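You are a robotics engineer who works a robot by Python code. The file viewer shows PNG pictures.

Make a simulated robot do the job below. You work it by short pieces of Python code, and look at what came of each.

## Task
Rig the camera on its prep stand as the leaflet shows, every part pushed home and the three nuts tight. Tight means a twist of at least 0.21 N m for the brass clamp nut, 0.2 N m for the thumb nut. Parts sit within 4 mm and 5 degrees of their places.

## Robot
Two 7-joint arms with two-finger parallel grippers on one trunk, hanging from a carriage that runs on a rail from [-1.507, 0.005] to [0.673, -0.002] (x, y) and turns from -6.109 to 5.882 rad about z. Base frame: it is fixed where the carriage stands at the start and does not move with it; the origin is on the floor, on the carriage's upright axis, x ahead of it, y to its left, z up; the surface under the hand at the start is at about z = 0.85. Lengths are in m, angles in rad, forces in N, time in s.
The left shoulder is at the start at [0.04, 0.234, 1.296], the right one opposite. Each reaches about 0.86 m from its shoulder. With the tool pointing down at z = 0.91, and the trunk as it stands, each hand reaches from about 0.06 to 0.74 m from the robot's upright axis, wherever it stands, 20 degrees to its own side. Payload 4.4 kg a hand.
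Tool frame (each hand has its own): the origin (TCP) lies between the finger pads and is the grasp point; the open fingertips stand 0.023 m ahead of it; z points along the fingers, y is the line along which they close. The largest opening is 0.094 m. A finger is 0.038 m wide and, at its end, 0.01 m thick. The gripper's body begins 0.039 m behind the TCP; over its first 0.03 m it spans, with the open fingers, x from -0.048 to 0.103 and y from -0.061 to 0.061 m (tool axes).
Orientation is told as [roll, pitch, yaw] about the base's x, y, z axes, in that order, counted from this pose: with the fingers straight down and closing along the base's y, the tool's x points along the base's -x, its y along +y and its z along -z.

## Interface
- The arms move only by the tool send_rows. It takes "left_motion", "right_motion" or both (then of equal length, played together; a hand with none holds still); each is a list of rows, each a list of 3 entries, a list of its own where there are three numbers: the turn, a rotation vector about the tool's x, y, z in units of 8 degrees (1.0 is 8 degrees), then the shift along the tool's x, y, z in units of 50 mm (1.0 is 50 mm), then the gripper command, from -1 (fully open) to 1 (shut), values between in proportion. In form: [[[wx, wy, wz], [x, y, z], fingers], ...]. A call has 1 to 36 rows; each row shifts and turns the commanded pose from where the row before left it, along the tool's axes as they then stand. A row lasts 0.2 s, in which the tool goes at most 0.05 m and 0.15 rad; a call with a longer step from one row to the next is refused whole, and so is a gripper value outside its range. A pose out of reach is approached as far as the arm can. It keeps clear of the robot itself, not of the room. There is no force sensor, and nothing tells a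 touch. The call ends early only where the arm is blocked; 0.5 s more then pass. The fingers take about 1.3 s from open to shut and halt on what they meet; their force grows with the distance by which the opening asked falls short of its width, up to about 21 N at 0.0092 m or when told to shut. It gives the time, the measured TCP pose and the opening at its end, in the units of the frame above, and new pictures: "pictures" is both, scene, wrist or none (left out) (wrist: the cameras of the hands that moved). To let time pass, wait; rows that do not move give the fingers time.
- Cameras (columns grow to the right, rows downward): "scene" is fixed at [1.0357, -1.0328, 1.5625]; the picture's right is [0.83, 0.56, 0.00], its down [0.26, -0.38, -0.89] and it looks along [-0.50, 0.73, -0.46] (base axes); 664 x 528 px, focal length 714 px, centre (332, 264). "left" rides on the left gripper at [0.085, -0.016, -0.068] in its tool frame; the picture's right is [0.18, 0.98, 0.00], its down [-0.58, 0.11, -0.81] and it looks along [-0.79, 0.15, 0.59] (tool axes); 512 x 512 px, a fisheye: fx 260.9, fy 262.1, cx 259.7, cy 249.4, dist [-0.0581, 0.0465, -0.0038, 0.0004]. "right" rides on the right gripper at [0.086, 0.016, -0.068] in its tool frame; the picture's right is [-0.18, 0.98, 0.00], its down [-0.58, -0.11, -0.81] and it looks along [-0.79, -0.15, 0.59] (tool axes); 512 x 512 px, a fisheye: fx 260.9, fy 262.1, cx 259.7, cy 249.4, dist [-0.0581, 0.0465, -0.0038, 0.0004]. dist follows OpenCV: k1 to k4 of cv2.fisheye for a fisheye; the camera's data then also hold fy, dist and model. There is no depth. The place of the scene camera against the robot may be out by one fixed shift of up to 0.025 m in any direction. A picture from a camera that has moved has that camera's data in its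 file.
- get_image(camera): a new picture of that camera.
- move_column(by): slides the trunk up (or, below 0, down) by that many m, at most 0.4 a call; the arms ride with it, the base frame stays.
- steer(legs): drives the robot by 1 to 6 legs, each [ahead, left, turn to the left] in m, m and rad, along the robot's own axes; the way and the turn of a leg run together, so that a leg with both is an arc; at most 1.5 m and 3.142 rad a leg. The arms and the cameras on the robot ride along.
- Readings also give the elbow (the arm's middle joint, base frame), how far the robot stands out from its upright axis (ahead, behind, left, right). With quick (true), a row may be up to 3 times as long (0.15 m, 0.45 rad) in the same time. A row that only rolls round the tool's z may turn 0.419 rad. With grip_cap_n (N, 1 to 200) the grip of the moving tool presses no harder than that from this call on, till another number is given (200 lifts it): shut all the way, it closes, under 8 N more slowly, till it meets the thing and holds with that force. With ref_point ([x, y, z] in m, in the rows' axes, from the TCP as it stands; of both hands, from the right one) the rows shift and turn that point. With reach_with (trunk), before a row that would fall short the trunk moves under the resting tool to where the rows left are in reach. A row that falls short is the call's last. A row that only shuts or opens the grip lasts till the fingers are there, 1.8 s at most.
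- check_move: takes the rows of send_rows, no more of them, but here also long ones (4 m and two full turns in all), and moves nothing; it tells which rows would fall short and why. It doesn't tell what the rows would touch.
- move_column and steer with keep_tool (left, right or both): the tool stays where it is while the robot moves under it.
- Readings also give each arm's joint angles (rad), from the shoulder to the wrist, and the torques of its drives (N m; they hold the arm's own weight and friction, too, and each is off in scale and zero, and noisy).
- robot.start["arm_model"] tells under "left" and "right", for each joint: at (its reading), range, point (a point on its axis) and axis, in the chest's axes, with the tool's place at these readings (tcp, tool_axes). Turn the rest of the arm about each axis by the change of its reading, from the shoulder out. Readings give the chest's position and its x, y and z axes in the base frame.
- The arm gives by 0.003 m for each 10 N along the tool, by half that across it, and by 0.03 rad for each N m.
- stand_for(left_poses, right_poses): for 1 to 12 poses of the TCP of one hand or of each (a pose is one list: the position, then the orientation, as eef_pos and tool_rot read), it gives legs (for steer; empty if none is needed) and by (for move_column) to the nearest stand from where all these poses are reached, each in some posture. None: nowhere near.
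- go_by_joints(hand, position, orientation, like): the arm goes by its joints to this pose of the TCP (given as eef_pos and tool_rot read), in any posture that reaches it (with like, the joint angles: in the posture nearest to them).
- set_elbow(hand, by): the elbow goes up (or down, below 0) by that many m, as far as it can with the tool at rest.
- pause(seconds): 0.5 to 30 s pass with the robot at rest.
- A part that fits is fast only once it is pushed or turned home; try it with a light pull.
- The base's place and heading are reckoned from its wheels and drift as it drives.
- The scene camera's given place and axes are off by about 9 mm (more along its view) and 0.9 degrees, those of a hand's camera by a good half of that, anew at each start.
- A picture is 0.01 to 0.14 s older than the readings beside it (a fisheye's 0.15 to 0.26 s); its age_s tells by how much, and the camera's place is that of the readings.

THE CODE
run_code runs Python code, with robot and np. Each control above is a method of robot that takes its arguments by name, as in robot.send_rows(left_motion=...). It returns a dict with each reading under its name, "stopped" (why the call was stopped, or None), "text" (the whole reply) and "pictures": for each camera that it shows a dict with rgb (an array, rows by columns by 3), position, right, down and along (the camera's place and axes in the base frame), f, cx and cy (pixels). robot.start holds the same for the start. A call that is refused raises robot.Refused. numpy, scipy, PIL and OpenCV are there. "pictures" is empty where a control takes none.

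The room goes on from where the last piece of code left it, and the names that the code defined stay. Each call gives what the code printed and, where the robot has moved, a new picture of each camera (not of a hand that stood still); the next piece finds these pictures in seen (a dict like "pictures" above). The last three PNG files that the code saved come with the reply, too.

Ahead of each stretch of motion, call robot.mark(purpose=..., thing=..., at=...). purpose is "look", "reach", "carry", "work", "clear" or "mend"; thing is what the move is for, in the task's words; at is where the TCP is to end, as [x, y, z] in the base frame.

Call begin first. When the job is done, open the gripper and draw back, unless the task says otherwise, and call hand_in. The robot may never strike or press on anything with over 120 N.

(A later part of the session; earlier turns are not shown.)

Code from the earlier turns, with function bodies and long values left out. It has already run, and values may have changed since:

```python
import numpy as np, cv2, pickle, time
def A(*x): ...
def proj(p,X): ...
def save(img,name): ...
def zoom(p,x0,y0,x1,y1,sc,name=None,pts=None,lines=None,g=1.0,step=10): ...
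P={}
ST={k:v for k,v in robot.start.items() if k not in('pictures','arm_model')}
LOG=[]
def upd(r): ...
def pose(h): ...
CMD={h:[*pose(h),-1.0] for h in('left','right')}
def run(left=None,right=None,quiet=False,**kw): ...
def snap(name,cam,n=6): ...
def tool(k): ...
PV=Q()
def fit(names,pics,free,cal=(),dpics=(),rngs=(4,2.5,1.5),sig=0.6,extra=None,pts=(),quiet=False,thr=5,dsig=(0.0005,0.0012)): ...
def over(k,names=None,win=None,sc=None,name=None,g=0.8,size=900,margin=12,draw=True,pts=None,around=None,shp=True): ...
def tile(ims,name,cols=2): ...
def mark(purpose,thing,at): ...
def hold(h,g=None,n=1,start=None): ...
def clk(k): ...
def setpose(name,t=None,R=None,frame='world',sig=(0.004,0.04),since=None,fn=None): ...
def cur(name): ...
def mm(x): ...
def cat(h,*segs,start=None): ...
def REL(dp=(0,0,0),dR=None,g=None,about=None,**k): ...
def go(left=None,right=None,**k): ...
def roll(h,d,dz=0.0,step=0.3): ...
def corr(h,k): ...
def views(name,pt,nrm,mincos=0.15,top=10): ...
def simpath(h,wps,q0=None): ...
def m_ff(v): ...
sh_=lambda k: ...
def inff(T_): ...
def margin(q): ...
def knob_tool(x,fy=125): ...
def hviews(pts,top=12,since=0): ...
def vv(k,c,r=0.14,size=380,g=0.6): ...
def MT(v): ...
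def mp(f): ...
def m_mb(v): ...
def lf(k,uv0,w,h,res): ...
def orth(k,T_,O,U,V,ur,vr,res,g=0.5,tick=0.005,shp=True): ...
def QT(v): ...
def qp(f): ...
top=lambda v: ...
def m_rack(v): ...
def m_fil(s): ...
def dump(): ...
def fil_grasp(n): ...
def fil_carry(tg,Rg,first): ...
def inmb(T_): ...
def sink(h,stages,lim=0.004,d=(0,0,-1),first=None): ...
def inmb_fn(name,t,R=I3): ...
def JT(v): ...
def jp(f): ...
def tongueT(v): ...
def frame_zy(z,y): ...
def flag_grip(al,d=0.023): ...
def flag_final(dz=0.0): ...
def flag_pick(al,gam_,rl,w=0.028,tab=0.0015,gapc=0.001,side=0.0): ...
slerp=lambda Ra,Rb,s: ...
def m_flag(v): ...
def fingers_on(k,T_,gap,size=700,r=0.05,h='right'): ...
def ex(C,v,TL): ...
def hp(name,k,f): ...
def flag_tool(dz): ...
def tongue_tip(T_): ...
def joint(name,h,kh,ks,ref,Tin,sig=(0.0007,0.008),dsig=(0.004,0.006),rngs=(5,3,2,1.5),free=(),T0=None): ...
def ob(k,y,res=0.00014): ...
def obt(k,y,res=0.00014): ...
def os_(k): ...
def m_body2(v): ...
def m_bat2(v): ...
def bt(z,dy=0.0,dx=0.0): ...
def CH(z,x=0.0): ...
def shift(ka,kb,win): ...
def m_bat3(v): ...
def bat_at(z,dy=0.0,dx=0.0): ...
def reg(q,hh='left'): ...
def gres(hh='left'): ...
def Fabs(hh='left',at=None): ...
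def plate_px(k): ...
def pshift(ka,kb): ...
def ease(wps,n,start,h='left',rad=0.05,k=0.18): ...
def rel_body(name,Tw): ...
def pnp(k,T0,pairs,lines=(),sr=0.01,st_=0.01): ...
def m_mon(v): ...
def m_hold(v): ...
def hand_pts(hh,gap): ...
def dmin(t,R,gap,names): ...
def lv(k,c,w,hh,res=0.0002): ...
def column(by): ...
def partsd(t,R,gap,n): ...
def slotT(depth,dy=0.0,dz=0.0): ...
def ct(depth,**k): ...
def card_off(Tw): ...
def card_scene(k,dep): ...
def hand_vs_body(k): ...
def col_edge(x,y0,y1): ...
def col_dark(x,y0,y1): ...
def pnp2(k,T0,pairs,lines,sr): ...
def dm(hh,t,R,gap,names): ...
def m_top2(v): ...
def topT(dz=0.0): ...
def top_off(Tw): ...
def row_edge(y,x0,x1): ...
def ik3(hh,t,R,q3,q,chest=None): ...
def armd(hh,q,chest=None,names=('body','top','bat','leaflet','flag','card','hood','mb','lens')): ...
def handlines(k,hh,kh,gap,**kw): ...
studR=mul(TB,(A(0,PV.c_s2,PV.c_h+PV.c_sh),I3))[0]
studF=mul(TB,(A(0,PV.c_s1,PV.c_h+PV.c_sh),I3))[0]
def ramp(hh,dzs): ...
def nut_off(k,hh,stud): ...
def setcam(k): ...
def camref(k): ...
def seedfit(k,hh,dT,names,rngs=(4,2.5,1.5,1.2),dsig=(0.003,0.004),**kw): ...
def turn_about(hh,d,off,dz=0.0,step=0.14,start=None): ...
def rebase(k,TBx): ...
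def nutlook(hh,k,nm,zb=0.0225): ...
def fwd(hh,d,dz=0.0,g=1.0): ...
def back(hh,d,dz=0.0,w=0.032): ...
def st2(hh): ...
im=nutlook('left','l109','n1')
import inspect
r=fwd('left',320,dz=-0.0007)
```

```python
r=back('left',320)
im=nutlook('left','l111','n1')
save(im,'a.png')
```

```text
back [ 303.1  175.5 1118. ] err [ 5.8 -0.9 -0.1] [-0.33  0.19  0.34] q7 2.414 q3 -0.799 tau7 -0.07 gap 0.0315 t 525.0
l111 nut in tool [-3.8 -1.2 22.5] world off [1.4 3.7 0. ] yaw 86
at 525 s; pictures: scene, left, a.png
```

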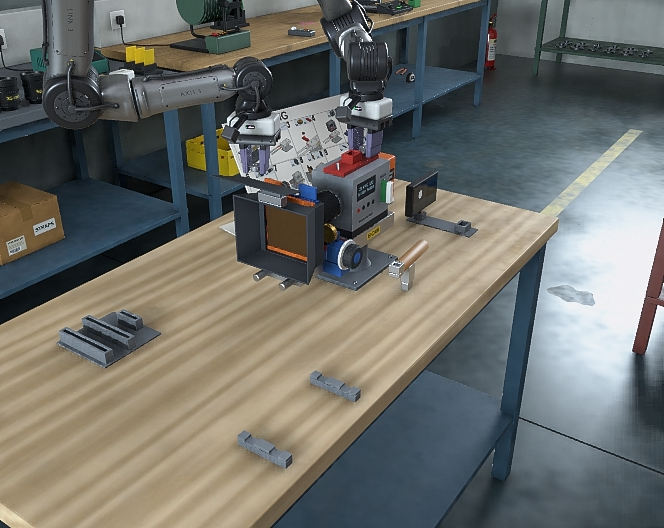

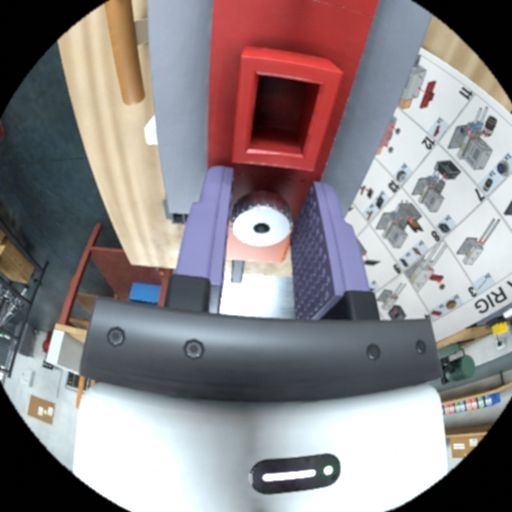

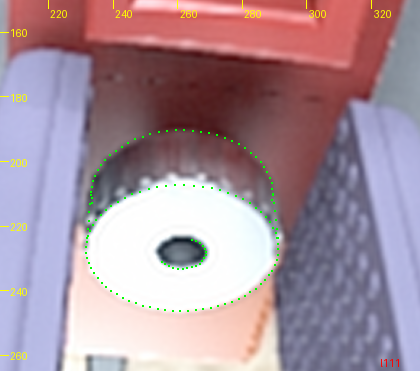

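```python
def t7(hh,n=6):
    vs=[]
    for i in range(n):
        r=robot.get_image(camera='scene')
        if hh+'_joint torques' in r: vs.append(r[hh+'_joint torques'][6])
    return vs
run(left=hold('left',1.0),quiet=True); st2('left')
for d in (160,80,80):
    r=run(left=roll('left',d,step=0.41),quiet=True); st2('left')
    if ST['left_joint torques'][6]<-0.22 or r['stopped']: break
print(t7('left'))
```

```text
[ 303.   174.7 1117.9] err [ 5.7 -1.7 -0.2] [-0.34  0.08  0.34] q7 2.414 q3 -0.799 tau7 -0.01 gap 0.0234 t 525.8
[ 302.8  173.4 1119.1] err [ 5.5 -3.   1. ] [-0.27  0.1  -0.14] q7 0.056 q3 -1.527 tau7 -0.07 gap 0.0234 t 527.7
[ 302.3  173.6 1118.9] err [ 5.  -2.8  0.8] [-0.1   0.21  0.1 ] q7 -1.169 q3 -1.857 tau7 -0.06 gap 0.0234 t 528.9
[ 302.1  175.9 1117.3] err [ 4.8 -0.5 -0.8] [-0.17 -0.05  0.05] q7 -2.347 q3 -2.217 tau7 -0.06 gap 0.0234 t 530.0
[]
at 530 s; pictures: scene, left
```

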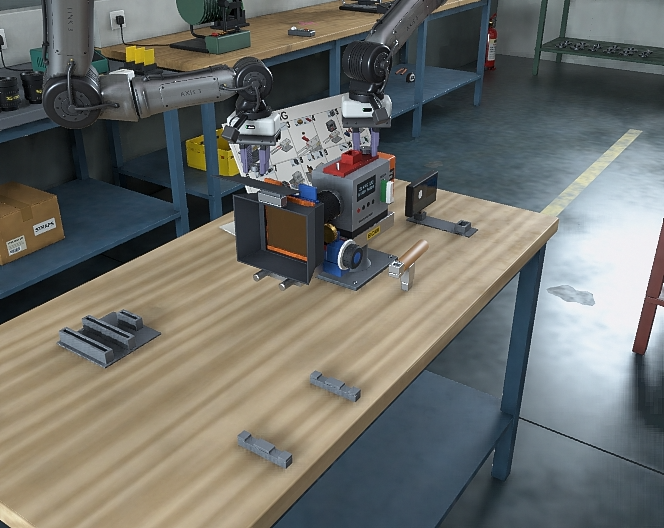

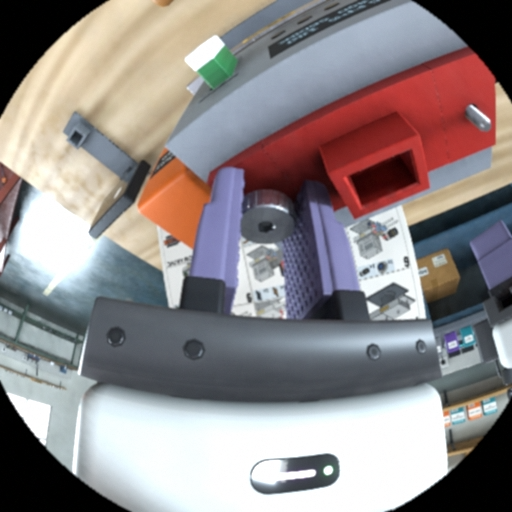

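```python
r=back('left',320)
im=nutlook('left','l112','n1')
save(im,'a.png')
```

```text
back [ 302.1  175.6 1120.1] err [ 4.8 -0.8  2. ] [-0.38  0.37  0.34] q7 2.424 q3 -0.812 tau7 -0.05 gap 0.0318 t 534.2
l112 nut in tool [-3.1 -0.3 24.1] world off [0.5 3.  0. ] yaw 86
at 534 s; pictures: scene, left, a.png
```

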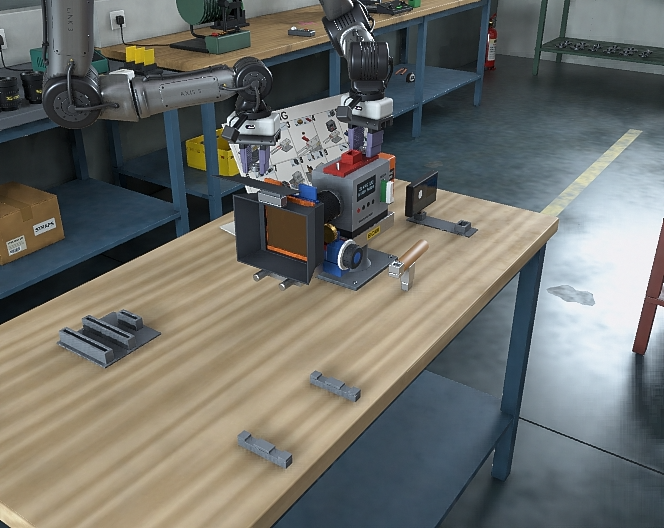

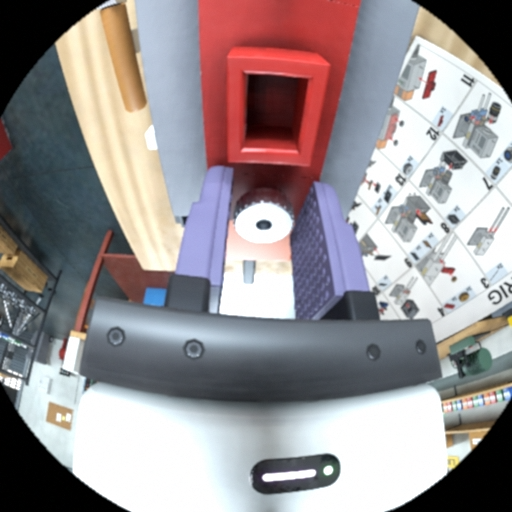

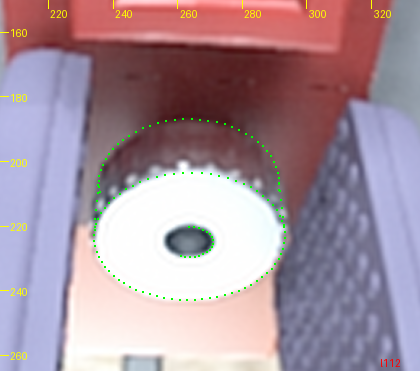

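```python
im=nutlook('left','l113','n1')
print(mm(pose('left')[0]))
ims=[zoom(P[k],215,150,315,260,4) for k in ('l109','l111','l113')]
tile(ims,'a.png',3)
for k in ('l109','l111','l112','l113'): print(k,mm(tool(k)[0]))
print({k:round(PV[k]*1000,1) for k in PV if k[:2] in('tn','n_','t_')})
```

```text
l113 nut in tool [-3.3 -0.3 24.3] world off [0.5 3.3 0. ] yaw 86
[ 302.1  175.6 1120.1]
l109 [ 302.8  174.6 1120.6]
l111 [ 302.7  175.5 1118.8]
l112 [ 303.1  175.3 1120.3]
l113 [ 303.1  175.3 1120.3]
{'t_w': 347.4, 't_l': 667.0}
at 534 s; pictures: a.png
```

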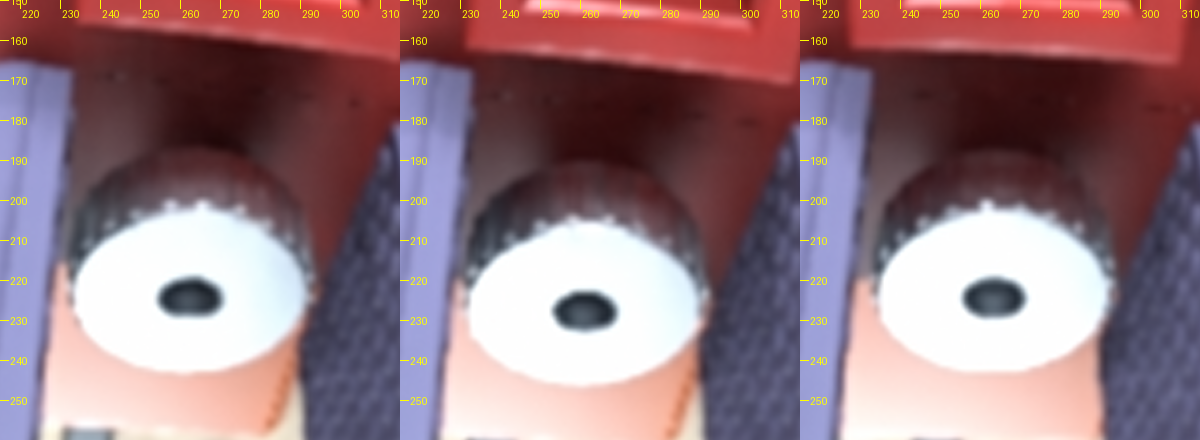

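```python
def stroke(hh,ds=(160,160),lim=-0.2):
    run(**{hh:hold(hh,1.0)},quiet=True)
    for d in ds:
        r=run(**{hh:roll(hh,d,step=0.41)},quiet=True); st2(hh)
        if ST[hh+'_joint torques'][6]<lim or r['stopped']: return True
    return False
done=stroke('left')
print(done)
if not done:
    r=back('left',320)
    snap('l114','left'); save(zoom(P['l114'],215,150,315,260,4),'a.png')
```

```text
[ 302.4  174.7 1120.4] err [ 5.1 -1.7  2.3] [-0.4  -0.06  0.37] q7 0.065 q3 -1.525 tau7 -0.19 gap 0.0236 t 536.7
[ 301.9  175.5 1120.5] err [ 4.6 -0.9  2.4] [0.01 0.08 0.11] q7 -2.347 q3 -2.22 tau7 -0.15 gap 0.0239 t 538.7
False
  back [ 303.7  175.2 1119.7] err [ 6.4 -1.2  1.6] [-0.34  0.08  0.52] q7 2.429 q3 -0.813 tau7 0.0 gap 0.0318 t 542.9
at 543 s; pictures: scene, a.png
```

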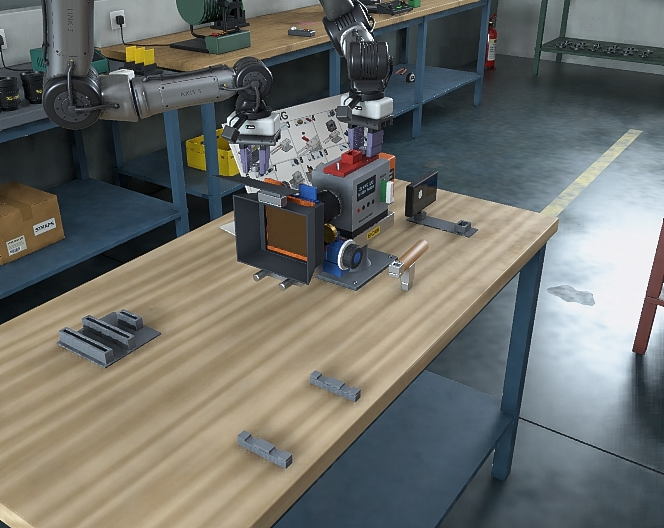

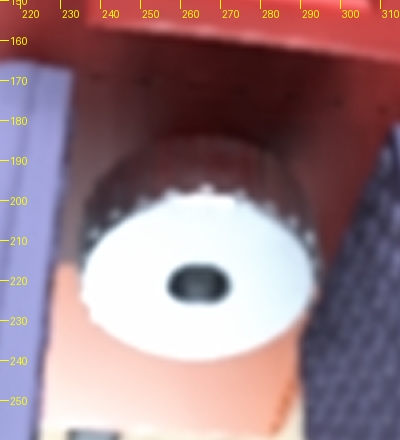

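```python
mark('work','thumb nut',CMD['left'][0]+A(0,0,-0.0015))
run(left=cat('left',REL((0,0,-0.0015),v=0.004)),quiet=True); st2('left')
run(left=hold('left',1.0),quiet=True); st2('left')
snap('l115','left')
ims=[zoom(P['l115'],215,150,315,260,4)]
for i in range(4):
    r=run(left=roll('left',14,step=0.15),quiet=True); st2('left')
    if ST['left_joint torques'][6]<-0.42: break
snap('l116','left'); ims.append(zoom(P['l116'],215,150,315,260,4))
tile(ims,'a.png',2)
```

```text
[ 302.7  174.  1118.3] err [ 5.4 -2.4  1.7] [-0.34  0.08  0.4 ] q7 2.428 q3 -0.817 tau7 -0.05 gap 0.0318 t 543.3
[ 302.1  174.4 1118.2] err [ 4.8 -2.   1.6] [-0.35 -0.03  0.52] q7 2.428 q3 -0.815 tau7 -0.01 gap 0.024 t 544.7
[ 302.   174.4 1118.1] err [ 4.7 -2.   1.5] [-0.24  0.2   0.54] q7 2.232 q3 -0.876 tau7 -0.18 gap 0.0242 t 545.4
[ 301.7  174.3 1118.1] err [ 4.4 -2.1  1.5] [-0.42 -0.14  0.61] q7 2.033 q3 -0.939 tau7 -0.15 gap 0.0241 t 546.2
[ 302.2  175.  1117.9] err [ 4.9 -1.4  1.3] [-0.2  -0.04  0.29] q7 1.84 q3 -1.021 tau7 -0.18 gap 0.0237 t 547.0
[ 301.9  175.2 1117.9] err [ 4.6 -1.2  1.3] [-0.42 -0.31  0.54] q7 1.637 q3 -1.079 tau7 -0.27 gap 0.024 t 547.7
at 548 s; pictures: scene, left, a.png
```

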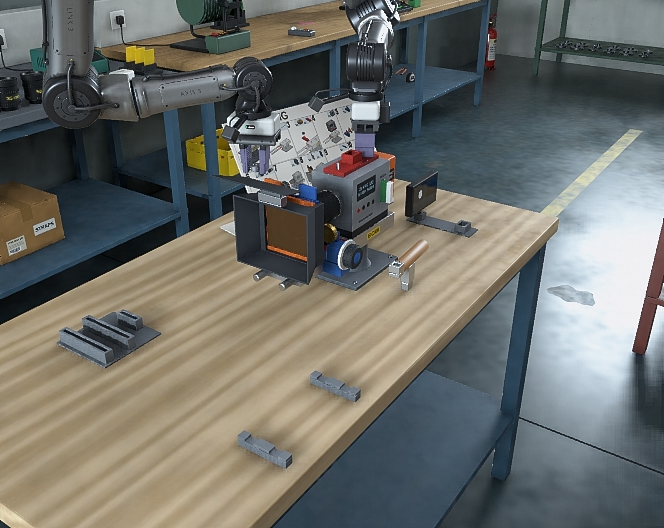

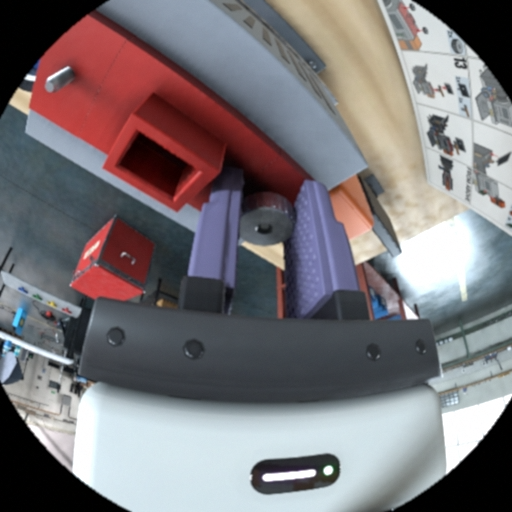

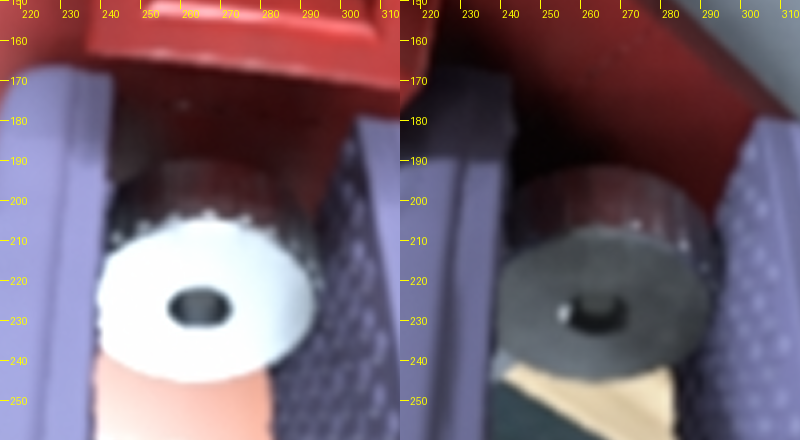

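```python
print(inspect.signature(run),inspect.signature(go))
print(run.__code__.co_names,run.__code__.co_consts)
print(type(LOG),len(LOG)); x=LOG[-1]; print(type(x), (list(x.keys()) if isinstance(x,dict) else [type(y) for y in x]))
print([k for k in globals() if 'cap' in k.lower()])
print({k:round(PV[k]*1000,1) for k in PV if k.startswith(('n','b_n','bn','tn','k_'))})
ims=[zoom(P[k],230,180,300,250,7) for k in ('l115','l116')]
tile(ims,'a.png',2)
```

```text
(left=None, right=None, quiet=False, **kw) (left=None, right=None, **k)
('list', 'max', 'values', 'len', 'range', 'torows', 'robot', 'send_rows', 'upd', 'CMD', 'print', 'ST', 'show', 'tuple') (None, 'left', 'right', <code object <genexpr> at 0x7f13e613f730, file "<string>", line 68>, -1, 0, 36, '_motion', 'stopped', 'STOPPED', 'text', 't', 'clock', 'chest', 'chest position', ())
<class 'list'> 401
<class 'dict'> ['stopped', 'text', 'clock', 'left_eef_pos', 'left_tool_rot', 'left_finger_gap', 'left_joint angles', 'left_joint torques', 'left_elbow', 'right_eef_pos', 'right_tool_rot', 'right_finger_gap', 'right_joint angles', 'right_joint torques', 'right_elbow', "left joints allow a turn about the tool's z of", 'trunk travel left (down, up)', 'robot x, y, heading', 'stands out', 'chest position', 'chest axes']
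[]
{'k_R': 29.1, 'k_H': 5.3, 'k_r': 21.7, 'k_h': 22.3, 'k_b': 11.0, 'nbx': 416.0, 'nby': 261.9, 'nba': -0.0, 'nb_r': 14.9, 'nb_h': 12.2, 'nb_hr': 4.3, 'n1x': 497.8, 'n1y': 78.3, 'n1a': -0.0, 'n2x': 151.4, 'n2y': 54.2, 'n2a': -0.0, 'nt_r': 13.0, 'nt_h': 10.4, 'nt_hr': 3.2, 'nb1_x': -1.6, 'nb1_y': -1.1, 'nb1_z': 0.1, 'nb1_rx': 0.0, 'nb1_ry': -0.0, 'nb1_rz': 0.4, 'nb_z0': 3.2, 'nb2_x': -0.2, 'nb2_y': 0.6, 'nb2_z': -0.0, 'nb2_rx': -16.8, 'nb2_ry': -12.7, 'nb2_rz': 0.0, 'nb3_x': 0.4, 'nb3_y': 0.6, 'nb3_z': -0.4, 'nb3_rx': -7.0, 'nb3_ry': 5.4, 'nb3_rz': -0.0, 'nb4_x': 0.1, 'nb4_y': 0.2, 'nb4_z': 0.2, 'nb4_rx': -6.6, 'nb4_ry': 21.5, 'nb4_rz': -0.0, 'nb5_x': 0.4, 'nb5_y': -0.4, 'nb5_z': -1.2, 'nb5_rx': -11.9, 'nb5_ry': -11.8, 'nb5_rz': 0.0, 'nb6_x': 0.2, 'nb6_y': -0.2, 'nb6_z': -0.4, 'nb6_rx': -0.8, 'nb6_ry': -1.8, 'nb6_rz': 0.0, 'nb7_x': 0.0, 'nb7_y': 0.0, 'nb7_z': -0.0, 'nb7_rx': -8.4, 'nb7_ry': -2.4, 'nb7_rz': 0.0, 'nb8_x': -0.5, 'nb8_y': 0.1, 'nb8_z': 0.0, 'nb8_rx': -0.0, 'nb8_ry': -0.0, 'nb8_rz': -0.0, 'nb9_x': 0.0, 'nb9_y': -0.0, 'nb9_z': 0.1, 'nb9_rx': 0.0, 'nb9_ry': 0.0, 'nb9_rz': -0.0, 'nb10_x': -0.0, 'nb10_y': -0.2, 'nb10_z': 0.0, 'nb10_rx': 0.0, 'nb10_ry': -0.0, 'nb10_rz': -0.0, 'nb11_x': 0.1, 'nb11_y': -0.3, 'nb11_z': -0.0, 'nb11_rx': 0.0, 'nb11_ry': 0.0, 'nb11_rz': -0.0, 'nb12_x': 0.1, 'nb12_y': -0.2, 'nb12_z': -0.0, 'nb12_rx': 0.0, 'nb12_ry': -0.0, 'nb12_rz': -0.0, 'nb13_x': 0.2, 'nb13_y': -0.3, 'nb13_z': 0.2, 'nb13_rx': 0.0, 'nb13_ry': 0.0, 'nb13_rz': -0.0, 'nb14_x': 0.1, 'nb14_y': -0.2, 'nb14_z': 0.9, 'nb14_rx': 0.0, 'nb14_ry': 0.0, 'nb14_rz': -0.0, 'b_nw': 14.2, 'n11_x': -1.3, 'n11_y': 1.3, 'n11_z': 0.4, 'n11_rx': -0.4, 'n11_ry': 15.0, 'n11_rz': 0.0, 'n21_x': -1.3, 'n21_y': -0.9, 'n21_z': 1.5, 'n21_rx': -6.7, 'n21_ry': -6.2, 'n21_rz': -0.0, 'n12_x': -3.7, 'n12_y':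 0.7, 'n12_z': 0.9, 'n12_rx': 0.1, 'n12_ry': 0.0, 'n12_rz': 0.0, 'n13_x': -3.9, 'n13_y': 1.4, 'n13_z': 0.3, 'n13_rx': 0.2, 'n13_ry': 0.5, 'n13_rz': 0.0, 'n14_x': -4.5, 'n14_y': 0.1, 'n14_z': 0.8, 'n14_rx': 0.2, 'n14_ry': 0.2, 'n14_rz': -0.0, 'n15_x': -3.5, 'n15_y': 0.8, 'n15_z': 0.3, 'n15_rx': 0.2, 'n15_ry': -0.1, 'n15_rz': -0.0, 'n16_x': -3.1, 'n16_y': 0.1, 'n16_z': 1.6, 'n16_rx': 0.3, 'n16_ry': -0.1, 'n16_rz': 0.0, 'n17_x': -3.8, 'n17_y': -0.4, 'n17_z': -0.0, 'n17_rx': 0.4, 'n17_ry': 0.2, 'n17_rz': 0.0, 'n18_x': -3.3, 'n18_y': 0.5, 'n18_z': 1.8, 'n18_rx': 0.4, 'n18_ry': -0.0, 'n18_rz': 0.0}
at 548 s; pictures: a.png
```

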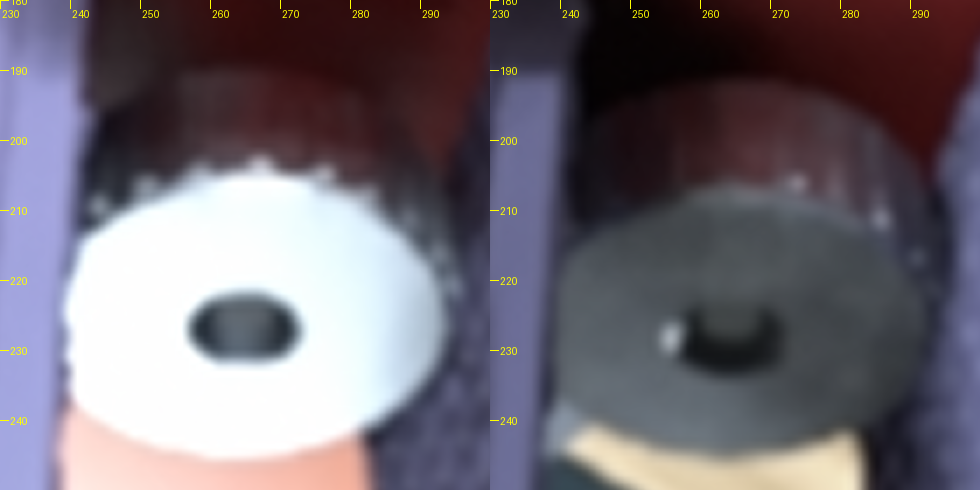

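```python
print(LOG[-1]['text'][:1500])
print([ (i,round(x['clock'],1)) for i,x in enumerate(LOG) if 'cap' in x.get('text','').lower()][:20])
for i,x in enumerate(LOG):
    for hh in ('left','right'):
        g_=x[hh+'_finger_gap']
        if 0.026<g_<0.031 and x['clock']<260 and x['clock']>60:
            print(i,round(x['clock'],1),hh,round(g_*1000,1),x[hh+'_joint angles'][6],x[hh+'_joint torques'][6],np.round(x[hh+'_eef_pos'],3))
```

```text
clock: 547.7
left_eef_pos: [0.3019, 0.1752, 1.1179]
left_tool_rot: [-0.009, -0.001, 0.533]
left_finger_gap: 0.024
left_joint angles: [0.284, 0.709, -1.079, 2.042, 0.574, -1.522, 1.637]
left_joint torques: [7.8, 6.98, 6.45, 5.44, 0.32, -0.22, -0.27]
left_elbow: [0.1393, 0.4591, 1.3211]
right_eef_pos: [0.1355, 0.0278, 1.0904]
right_tool_rot: [0.003, -0.001, 2.004]
right_finger_gap: 0.0239
right_joint angles: [-0.363, 0.035, -0.906, 1.939, -0.262, -1.679, -1.159]
right_joint torques: [-1.24, -5.12, -2.47, 6.75, 0.04, -0.12, 0.0]
right_elbow: [-0.0755, -0.2221, 1.2491]
left joints allow a turn about the tool's z of: [5.585, -2.443]
trunk travel left (down, up): [-0.742, 0.028]
robot x, y, heading: [0.0016, -0.0048, 0.001]
stands out: [0.353, 0.151, 0.535, 0.307]
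chest position: [0.0009, -0.0003, 1.6059]
chest axes: [[1.0, -0.0023, 0.0003], [0.0023, 1.0, -0.0002], [-0.0003, 0.0002, 1.0]]
[]
37 66.7 left 28.2 -0.469 -0.02 [0.412 0.261 0.878]
43 80.3 left 27.8 -0.379 0.01 [0.425 0.259 0.874]
44 81.6 left 27.8 -0.368 -0.05 [0.424 0.26  0.886]
45 87.3 left 27.8 2.616 0.0 [0.304 0.031 1.009]
46 88.2 left 27.8 2.609 -0.01 [0.302 0.029 0.999]
47 88.9 left 27.8 2.606 -0.05 [0.303 0.031 0.997]
48 89.4 left 27.8 2.602 -0.06 [0.303 0.034 0.992]
49 90.0 left 27.8 2.601 -0.02 [0.303 0.033 0.99 ]
50 90.6 left 27.8 2.601 -0.06 [0.303 0.033 0.99 ]
51 91.1 left 27.8 2.601 -0.04 [0.303 0.033 0.99 ]
52 93.5 left 27.8 0.909 -0.06 [0.303 0.031 0.99 ]
53 96.5 left 27.7 -2.365 -0.03 [0.303 0.032 0.99 ]
54 97.1 left 27.7 -2.365 -0.04 [0.303 0.032 0.99 ]
58 102.9 left 28.2 2.323 -0.03 [0.303 0.032 0.989]
59 106.3 left 28.0 -2.375 -0.06 [0.303 0.032 0.99 ]
65 114.7 left 28.4 1.169 -0.04 [0.304 0.032 0.988]
66 117.9 left 28.4 -2.824 0.04 [0.303 0.033 0.988]
70 122.7 left 28.4 1.166 -0.07 [0.304 0.032 0.989]
71 125.9 left 28.0 -2.833 0.0 [0.304 0.034 0.987]
75 131.0 left 28.3 1.171 -0.03 [0.304 0.032 0.988]
76 134.3 left 28.3 -2.871 -0.06 [0.303 0.033 0.986]
80 139.4 left 28.1 1.114 0.0 [0.303 0.031 0.988]
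81 142.6 left 28.3 -2.864 -0.12 [0.302 0.032 0.988]
85 148.0 left 28.1 1.121 -0.02 [0.303 0.033 0.989]
86 151.5 left 28.1 -2.878 0.01 [0.302 0.031 0.987]
89 156.0 left 27.5 -1.447 0.01 [0.304 0.032 0.989]
90 156.7 left 27.8 -1.503 -0.25 [0.304 0.032 0.989]
91 157.6 left 27.8 -1.564 -0.2 [0.304 0.032 0.989]
92 158.5 left 27.7 -1.621 -0.17 [0.304 0.032 0.989]
93 159.2 left 28.0 -1.672 -0.26 [0.304 0.032 0.989]
94 159.9 left 28.1 -1.749 -0.29 [0.304 0.032 0.989]
95 160.7 left 28.0 -1.824 -0.26 [0.304 0.03  0.987]
96 161.4 left 28.1 -1.894 -0.23 [0.304 0.03  0.987]
97 162.2 left 28.0 -1.962 -0.21 [0.302 0.032 0.988]
98 163.2 left 28.0 -2.04 -0.14 [0.302 0.032 0.988]
99 164.2 left 27.8 -2.11 -0.09 [0.303 0.032 0.989]
100 165.0 left 28.5 -2.642 -0.15 [0.302 0.032 0.99 ]
101 165.3 left 28.1 -2.642 -0.13 [0.302 0.032 0.99 ]
at 548 s; pictures: none, as the robot has not moved
```

```python
for i in range(4):
    r=robot.pause(seconds=0.5); upd(r); print(r['clock'],r['left_joint torques'][6],r['right_joint torques'][6],r['left_joint angles'][6],r['left_finger_gap'])
print([x['right_joint torques'][6] for x in LOG[-25:]])
print([(round(x['clock']),x['left_joint torques'][6],x['left_finger_gap']) for x in LOG[-45:]])
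```

```text
548.2 -0.18 0.0 1.634 0.0238
548.7 -0.05 0.01 1.634 0.0238
549.2 -0.08 0.04 1.634 0.0238
549.7 -0.08 0.03 1.634 0.0238
[-0.03, -0.01, -0.01, 0.02, 0.05, 0.03, 0.0, -0.01, 0.0, 0.0, 0.01, 0.02, 0.02, 0.0, 0.0, 0.0, 0.02, -0.01, 0.04, -0.03, 0.0, 0.0, 0.01, 0.04, 0.03]
[(490, -0.02, 0.0238), (492, -0.04, 0.0238), (493, -0.03, 0.0238), (493, 0.0, 0.0238), (494, -0.01, 0.0238), (494, 0.0, 0.0238), (495, -0.06, 0.0238), (496, 0.0, 0.0321), (498, -0.07, 0.0321), (500, -0.01, 0.0321), (500, -0.01, 0.024), (501, -0.07, 0.024), (504, -0.09, 0.024), (505, 0.01, 0.0317), (508, 0.0, 0.0317), (509, -0.02, 0.0239), (512, -0.07, 0.0239), (513, 0.02, 0.0314), (516, -0.07, 0.0314), (517, -0.06, 0.0236), (518, -0.06, 0.0236), (521, 0.0, 0.0237), (522, 0.01, 0.0315), (525, -0.07, 0.0315), (526, -0.01, 0.0234), (528, -0.07, 0.0234), (529, -0.06, 0.0234), (530, -0.06, 0.0234), (531, -0.07, 0.0318), (534, -0.05, 0.0318), (535, -0.08, 0.0236), (537, -0.19, 0.0236), (539, -0.15, 0.0239), (539, -0.02, 0.0318), (543, 0.0, 0.0318), (543, -0.05, 0.0318), (545, -0.01, 0.024), (545, -0.18, 0.0242), (546, -0.15, 0.0241), (547, -0.18, 0.0237), (548, -0.27, 0.024), (548, -0.18, 0.0238), (549, -0.05, 0.0238), (549, -0.08, 0.0238), (550, -0.08, 0.0238)]
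at 550 s; pictures: scene
```

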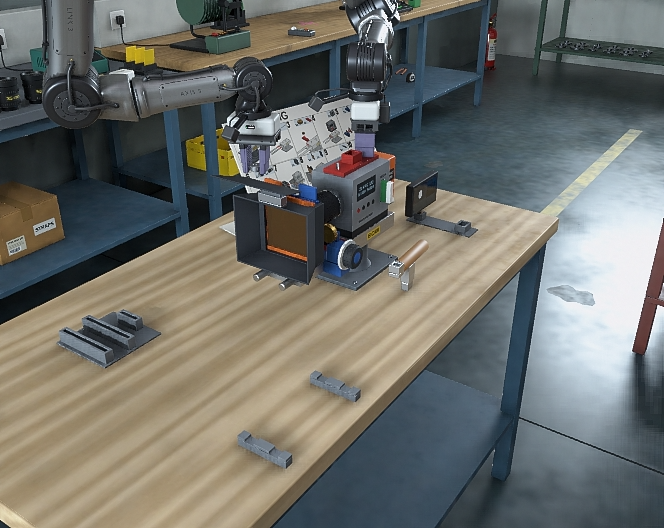

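```python
snap('r100','right'); snap('l117','left'); snap('s103','scene')
save(P['r100']['rgb'],'a.png')
tile([zoom(P['s103'],335,120,395,180,8),zoom(P['l117'],225,170,305,250,6)],'b.png',2)
print(sorted([k for k in P if k[0] in 'lr' and k[1:].isdigit() and int(k[1:])>=94]))
print({k:round(PV[k]*1000,1) for k in PV if k.startswith(('p_','tp','top','st'))})
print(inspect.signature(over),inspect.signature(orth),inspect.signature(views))
```

```text
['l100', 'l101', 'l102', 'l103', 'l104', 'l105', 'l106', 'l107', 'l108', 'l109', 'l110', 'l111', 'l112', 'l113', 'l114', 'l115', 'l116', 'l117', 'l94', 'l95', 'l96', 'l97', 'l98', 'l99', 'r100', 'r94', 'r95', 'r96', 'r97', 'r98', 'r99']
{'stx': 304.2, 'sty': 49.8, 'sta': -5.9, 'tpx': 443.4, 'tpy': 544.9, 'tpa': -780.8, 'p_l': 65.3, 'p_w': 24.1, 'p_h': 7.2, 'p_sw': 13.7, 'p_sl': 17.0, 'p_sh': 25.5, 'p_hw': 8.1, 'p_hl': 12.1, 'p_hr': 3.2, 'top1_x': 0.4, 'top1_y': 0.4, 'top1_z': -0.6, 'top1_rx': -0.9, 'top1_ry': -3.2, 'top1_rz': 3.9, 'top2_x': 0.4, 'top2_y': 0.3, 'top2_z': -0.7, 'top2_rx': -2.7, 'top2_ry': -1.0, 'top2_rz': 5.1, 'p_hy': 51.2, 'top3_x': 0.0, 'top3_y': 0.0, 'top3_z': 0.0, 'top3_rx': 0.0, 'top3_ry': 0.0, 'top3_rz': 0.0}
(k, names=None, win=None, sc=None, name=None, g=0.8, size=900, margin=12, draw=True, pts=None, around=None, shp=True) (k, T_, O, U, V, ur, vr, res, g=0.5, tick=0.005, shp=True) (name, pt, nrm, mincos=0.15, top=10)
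at 550 s; pictures: a.png, b.png
```

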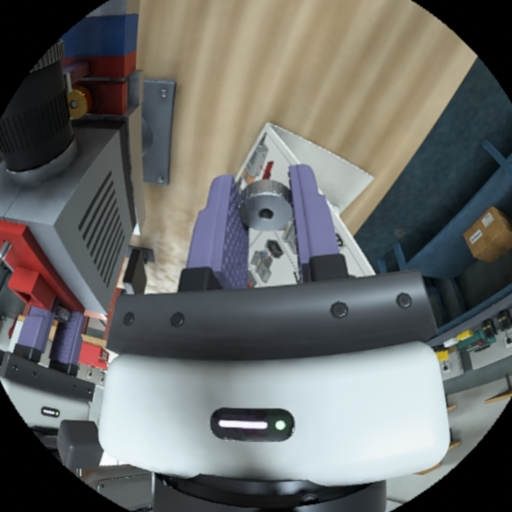

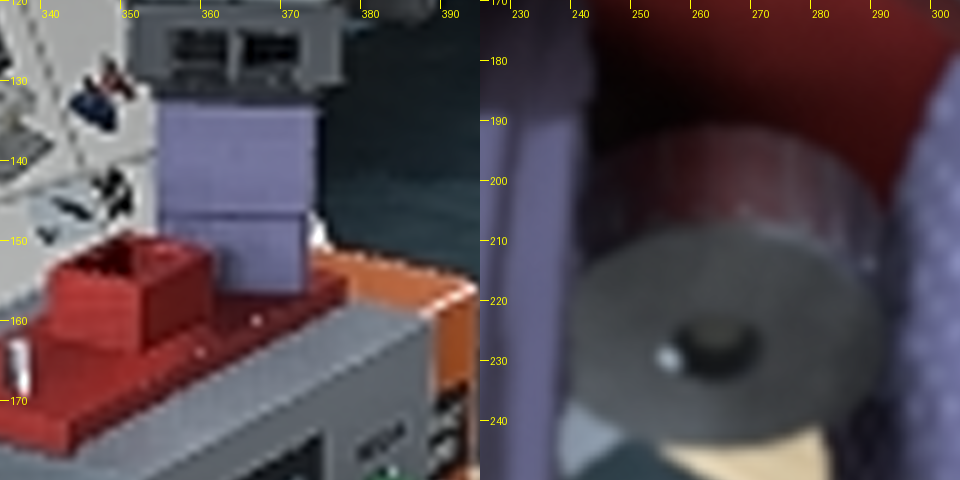

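```python
import cv2
def enh(k,x0,y0,x1,y1,sc=8):
    im=P[k]['rgb'][y0:y1,x0:x1].astype(float).mean(2)
    d=im-cv2.GaussianBlur(im,(0,0),3)
    d=np.clip(128+d*14,0,255).astype(np.uint8)
    return np.dstack([cv2.resize(d,None,fx=sc,fy=sc,interpolation=cv2.INTER_CUBIC)]*3)
tile([enh(k,235,182,300,222) for k in ('l115','l116','l117','l110')],'a.png',2)
tile([zoom(P[k],200,140,330,270,3) for k in ('l100','l101','l102','l103','l104','l105','l106','l107','l108')],'b.png',3)
tile([zoom(P['r100'],0,220,110,390,5)],'c.png',1)
```

```text
at 550 s; pictures: a.png, b.png, c.png
```

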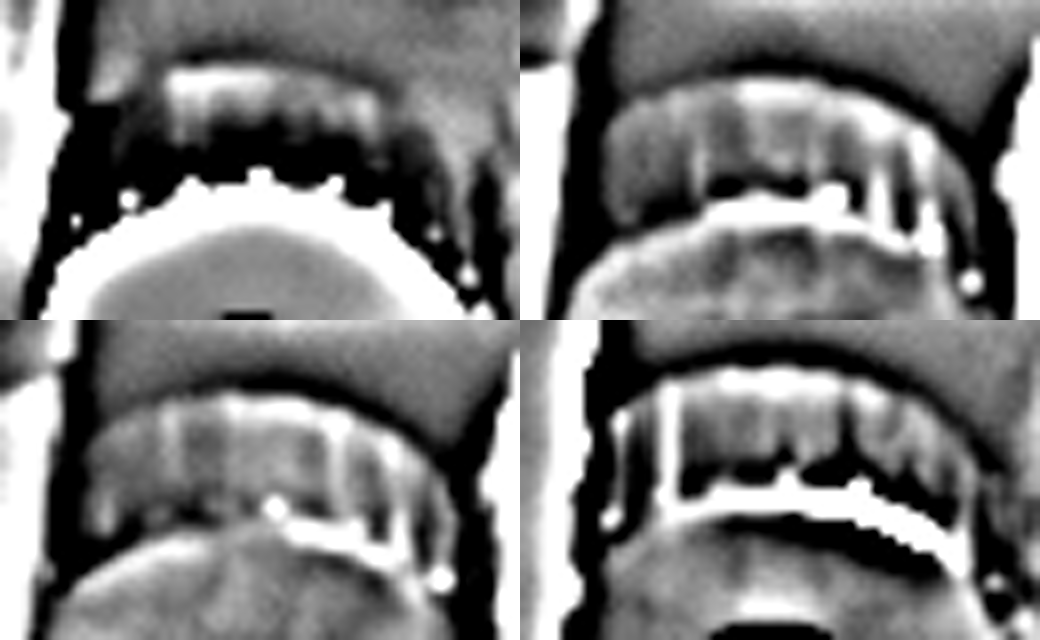

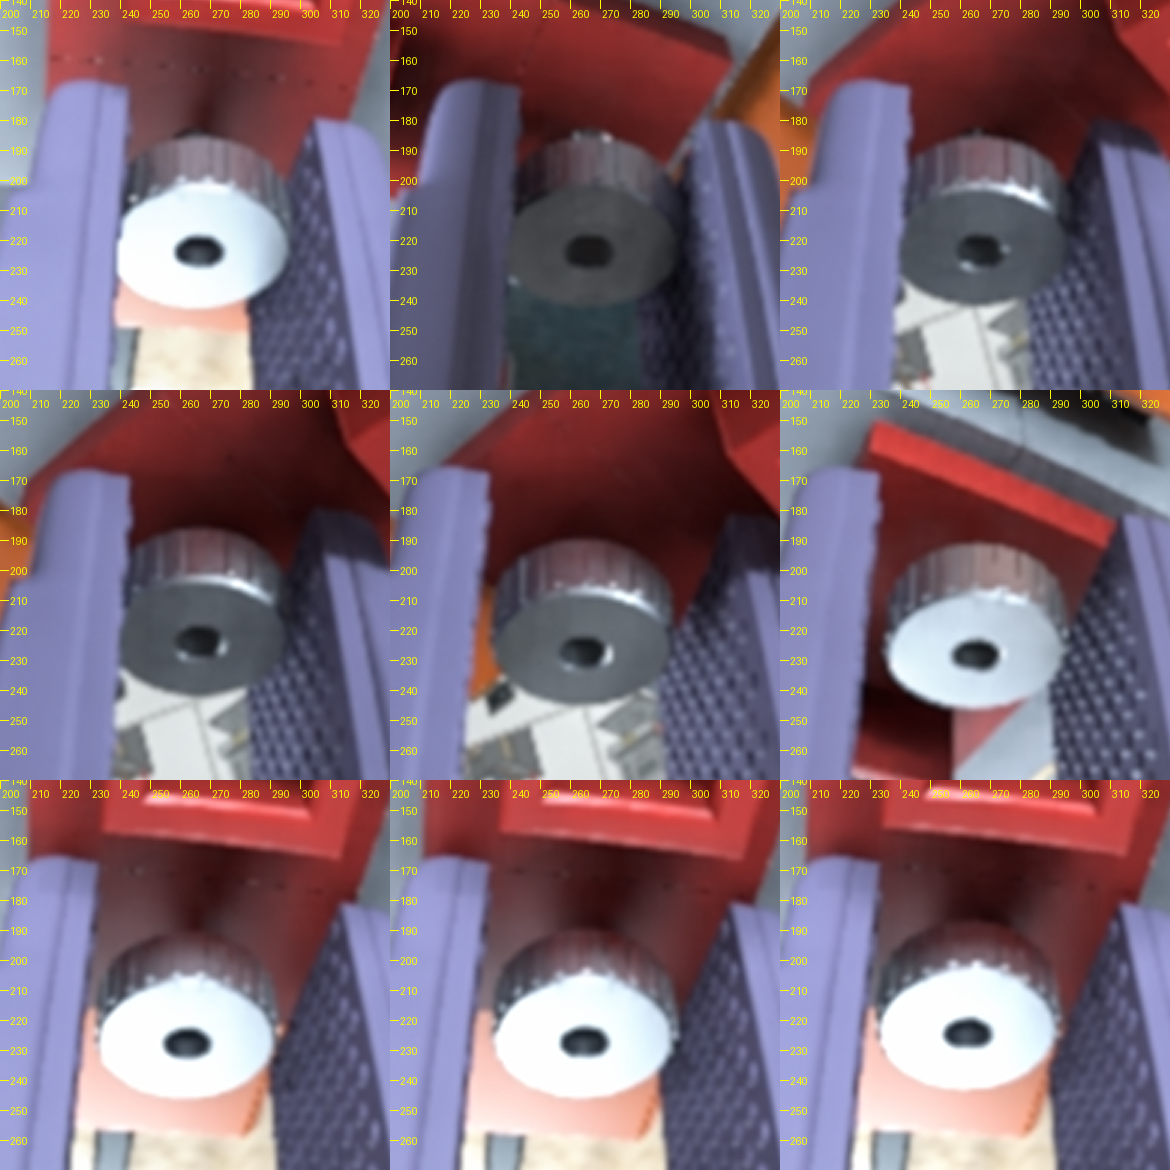

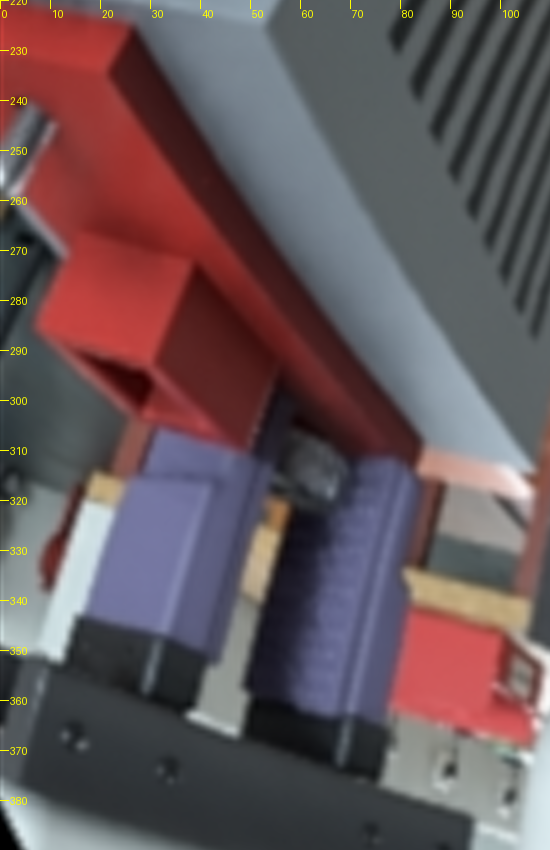

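```python
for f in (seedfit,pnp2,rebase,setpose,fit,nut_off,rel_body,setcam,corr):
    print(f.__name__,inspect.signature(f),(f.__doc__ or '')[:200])
    
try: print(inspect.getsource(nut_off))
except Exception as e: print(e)
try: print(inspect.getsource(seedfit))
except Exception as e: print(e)
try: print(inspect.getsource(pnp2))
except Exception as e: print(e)
tile([over('l117',['top','body'],win=(20,0,380,260),size=900),over('l110',['top','body'],win=(180,40,512,260),size=900)],'a.png',1)
```

```text
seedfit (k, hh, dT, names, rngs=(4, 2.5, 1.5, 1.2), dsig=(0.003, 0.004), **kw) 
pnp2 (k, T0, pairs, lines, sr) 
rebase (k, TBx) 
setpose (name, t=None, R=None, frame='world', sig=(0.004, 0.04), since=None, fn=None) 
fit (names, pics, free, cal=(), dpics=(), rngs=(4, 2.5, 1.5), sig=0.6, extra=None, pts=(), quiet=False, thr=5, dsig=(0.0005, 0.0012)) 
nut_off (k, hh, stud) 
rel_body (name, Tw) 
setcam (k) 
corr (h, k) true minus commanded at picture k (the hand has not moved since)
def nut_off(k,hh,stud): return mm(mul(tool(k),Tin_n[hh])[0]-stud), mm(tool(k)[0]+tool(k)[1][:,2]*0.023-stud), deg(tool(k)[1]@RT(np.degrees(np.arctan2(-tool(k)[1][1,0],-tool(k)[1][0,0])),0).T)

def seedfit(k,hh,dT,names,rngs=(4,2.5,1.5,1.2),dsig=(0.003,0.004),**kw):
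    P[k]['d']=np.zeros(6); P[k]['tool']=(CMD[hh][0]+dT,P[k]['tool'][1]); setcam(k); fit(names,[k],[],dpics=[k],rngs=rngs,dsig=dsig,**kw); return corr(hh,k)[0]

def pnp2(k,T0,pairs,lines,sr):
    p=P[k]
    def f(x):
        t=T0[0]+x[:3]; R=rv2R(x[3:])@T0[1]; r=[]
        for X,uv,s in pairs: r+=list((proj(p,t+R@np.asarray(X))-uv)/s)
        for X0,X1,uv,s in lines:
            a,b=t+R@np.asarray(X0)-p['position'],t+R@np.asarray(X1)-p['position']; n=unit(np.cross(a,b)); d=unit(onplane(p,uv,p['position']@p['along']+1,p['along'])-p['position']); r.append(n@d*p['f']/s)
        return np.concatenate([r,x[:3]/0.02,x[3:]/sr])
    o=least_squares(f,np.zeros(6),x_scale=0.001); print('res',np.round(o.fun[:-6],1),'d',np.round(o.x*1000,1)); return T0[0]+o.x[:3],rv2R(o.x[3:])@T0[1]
at 550 s; pictures: a.png
```

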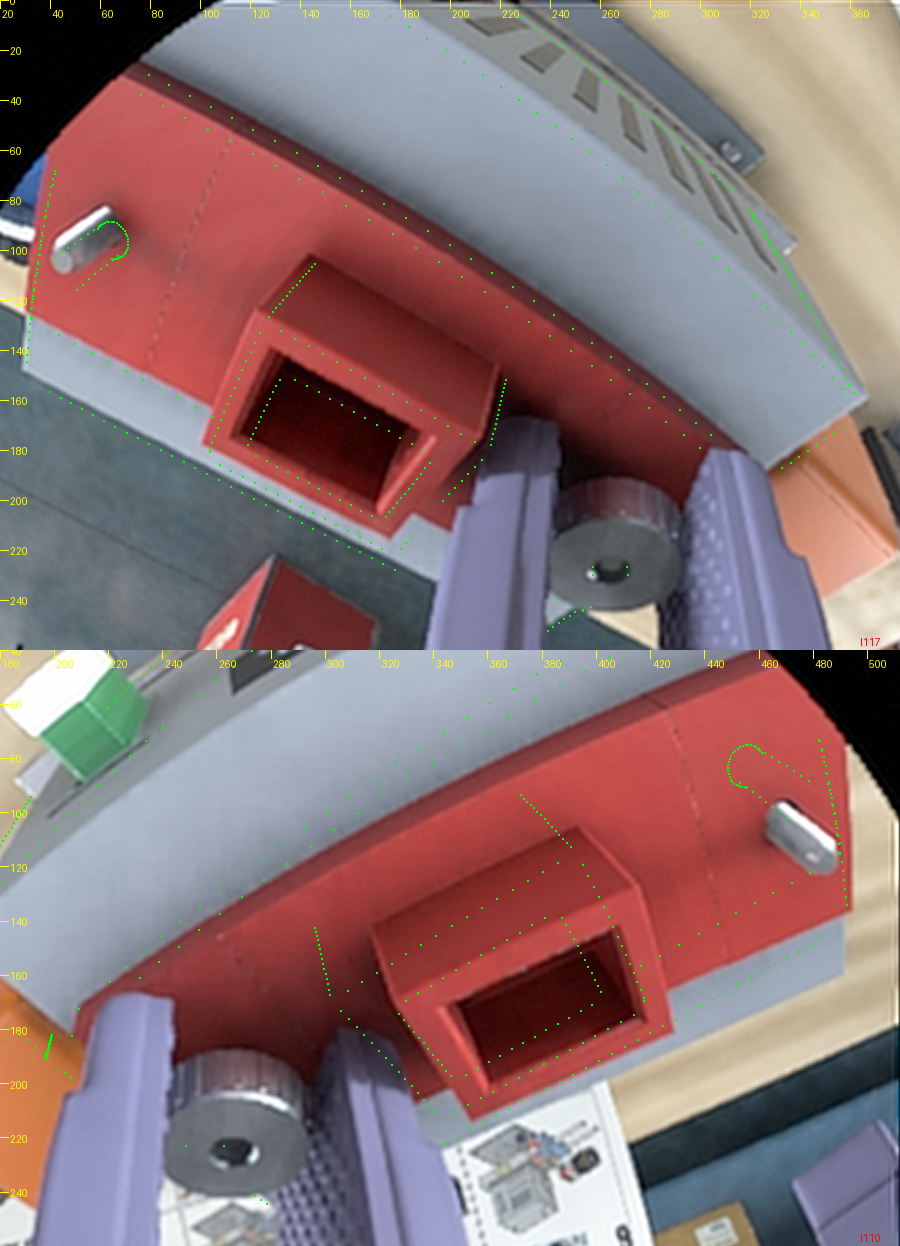

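```python
k='l117'
Tt=topT(0)
pairs=[((-0.0137,-0.017,0.0255),(123,124),1),((0.0137,-0.017,0.0255),(101,176.5),1),((0.0137,0.017,0.0255),(175.5,215.5),1),((-0.0137,0.017,0.0255),(210.5,172),1.5),((-0.0137,-0.017,0.0072),(144,102),1),((-0.0137,0.017,0.0072),(220,146),1),((0,-0.0516,0.0072),(64,91),1.5)]
Tx=pnp2(k,Tt,pairs,[],0.02)
# nut axis in that frame
def zon(k,Tx,xy,uv):
    zs=np.linspace(0,0.04,401); e=[np.linalg.norm(proj(P[k],Tx[0]+Tx[1]@A(xy[0],xy[1],z))-A(*uv)) for z in zs]; i=np.argmin(e); return round(zs[i]*1000,1),round(e[i],1)
print('nut top centre',zon(k,Tx,(0,0.0516),(263.5,228.5)))
print('front stud tip',zon(k,Tx,(0,-0.0516),(45,105)))
print('nut near base edge',zon(k,Tx,(-0.013*np.cos(np.radians(30)),0.0516-0.013*np.sin(np.radians(30))),(265,191)))
print('nut near top edge',zon(k,Tx,(-0.013*np.cos(np.radians(30)),0.0516-0.013*np.sin(np.radians(30))),(265,207.5)))
save(zoom(P[k],20,60,320,260,4),'a.png')
```

```text
res [ 0.6 -0.4  0.7  1.5 -1.   0.4  0.1  0.9  0.9 -1.3 -1.3 -1.  -0.2  0.4] d [-0.8 -1.8 -1.3 11.6 14.3 11.3]
nut top centre (21.2, 1.2)
front stud tip (19.5, 0.4)
nut near base edge (11.5, 3.9)
nut near top edge (21.2, 3.8)
at 550 s; pictures: a.png
```

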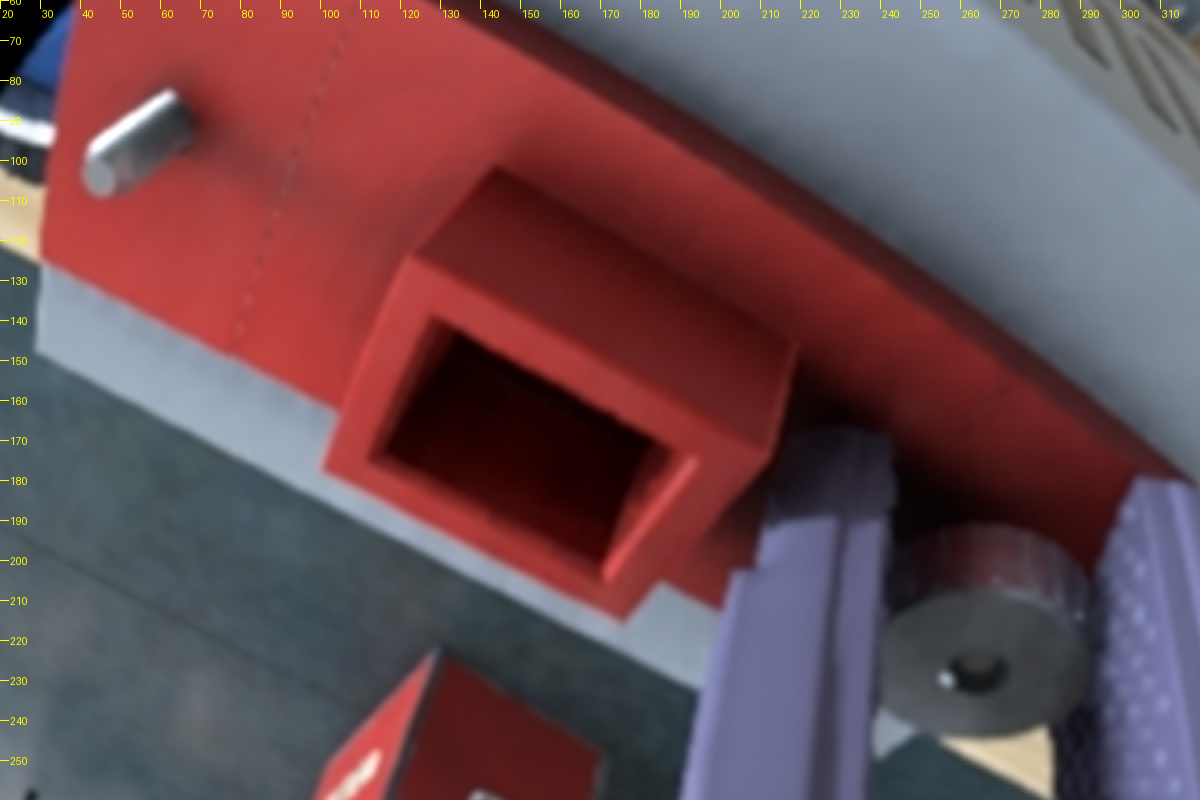

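```python
def crops(pt,kmax=12,half=0.028,tmax=1e9,size=300,low=True):
    out=[]
    for k,p in P.items():
        try:
            if clk(k)>tmax: continue
            d=pt-p['position']; L=np.linalg.norm(d)
            if d@p['along']/L<0.45: continue
            uv=proj(p,pt); H,W=p['rgb'].shape[:2]
            rad=half*p['f']/L
            if not(rad<uv[0]<W-rad and rad<uv[1]<H-rad): continue
            el=np.degrees(np.arcsin(-d[2]/L))
            out.append((p['f']/L*np.cos(np.radians(el))**2,k,uv,rad,el,L))
        except Exception as e: pass
    out.sort(key=lambda x:-x[0]); return out[:kmax]
ims=[]
from PIL import Image,ImageDraw
for nm,pt in (('n1',A(0.4978,0.0783,0.858)),('n2',A(0.1514,0.0542,0.858))):
    for s_,k,uv,rad,el,L in crops(pt,8,tmax=480):
        x0,y0,x1,y1=[int(round(q_)) for q_ in (uv[0]-rad,uv[1]-rad,uv[0]+rad,uv[1]+rad)]
        im=Image.fromarray(P[k]['rgb'][y0:y1,x0:x1]).resize((300,300),Image.BICUBIC); ImageDraw.Draw(im).text((3,3),f'{nm} {k} el{el:.0f} L{L:.2f}',fill=(255,0,0)); ims.append(np.array(im))
tile(ims,'a.png',4)
```

```text
Traceback (most recent call last):
  File "code341", line 20, in <module>
    im=Image.fromarray(P[k]['rgb'][y0:y1,x0:x1]).resize((300,300),Image.BICUBIC); ImageDraw.Draw(im).text((3,3),f'{nm} {k} el{el:.0f} L{L:.2f}',fill=(255,0,0)); ims.append(np.array(im))
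       ~~~~~~~~~~~~~~~^^^^^^^^^^^^^^^^^^^^^^^^^^
TypeError: Cannot handle this data type: (1, 1, 3), <f4
at 550 s; pictures: none, as the robot has not moved
```

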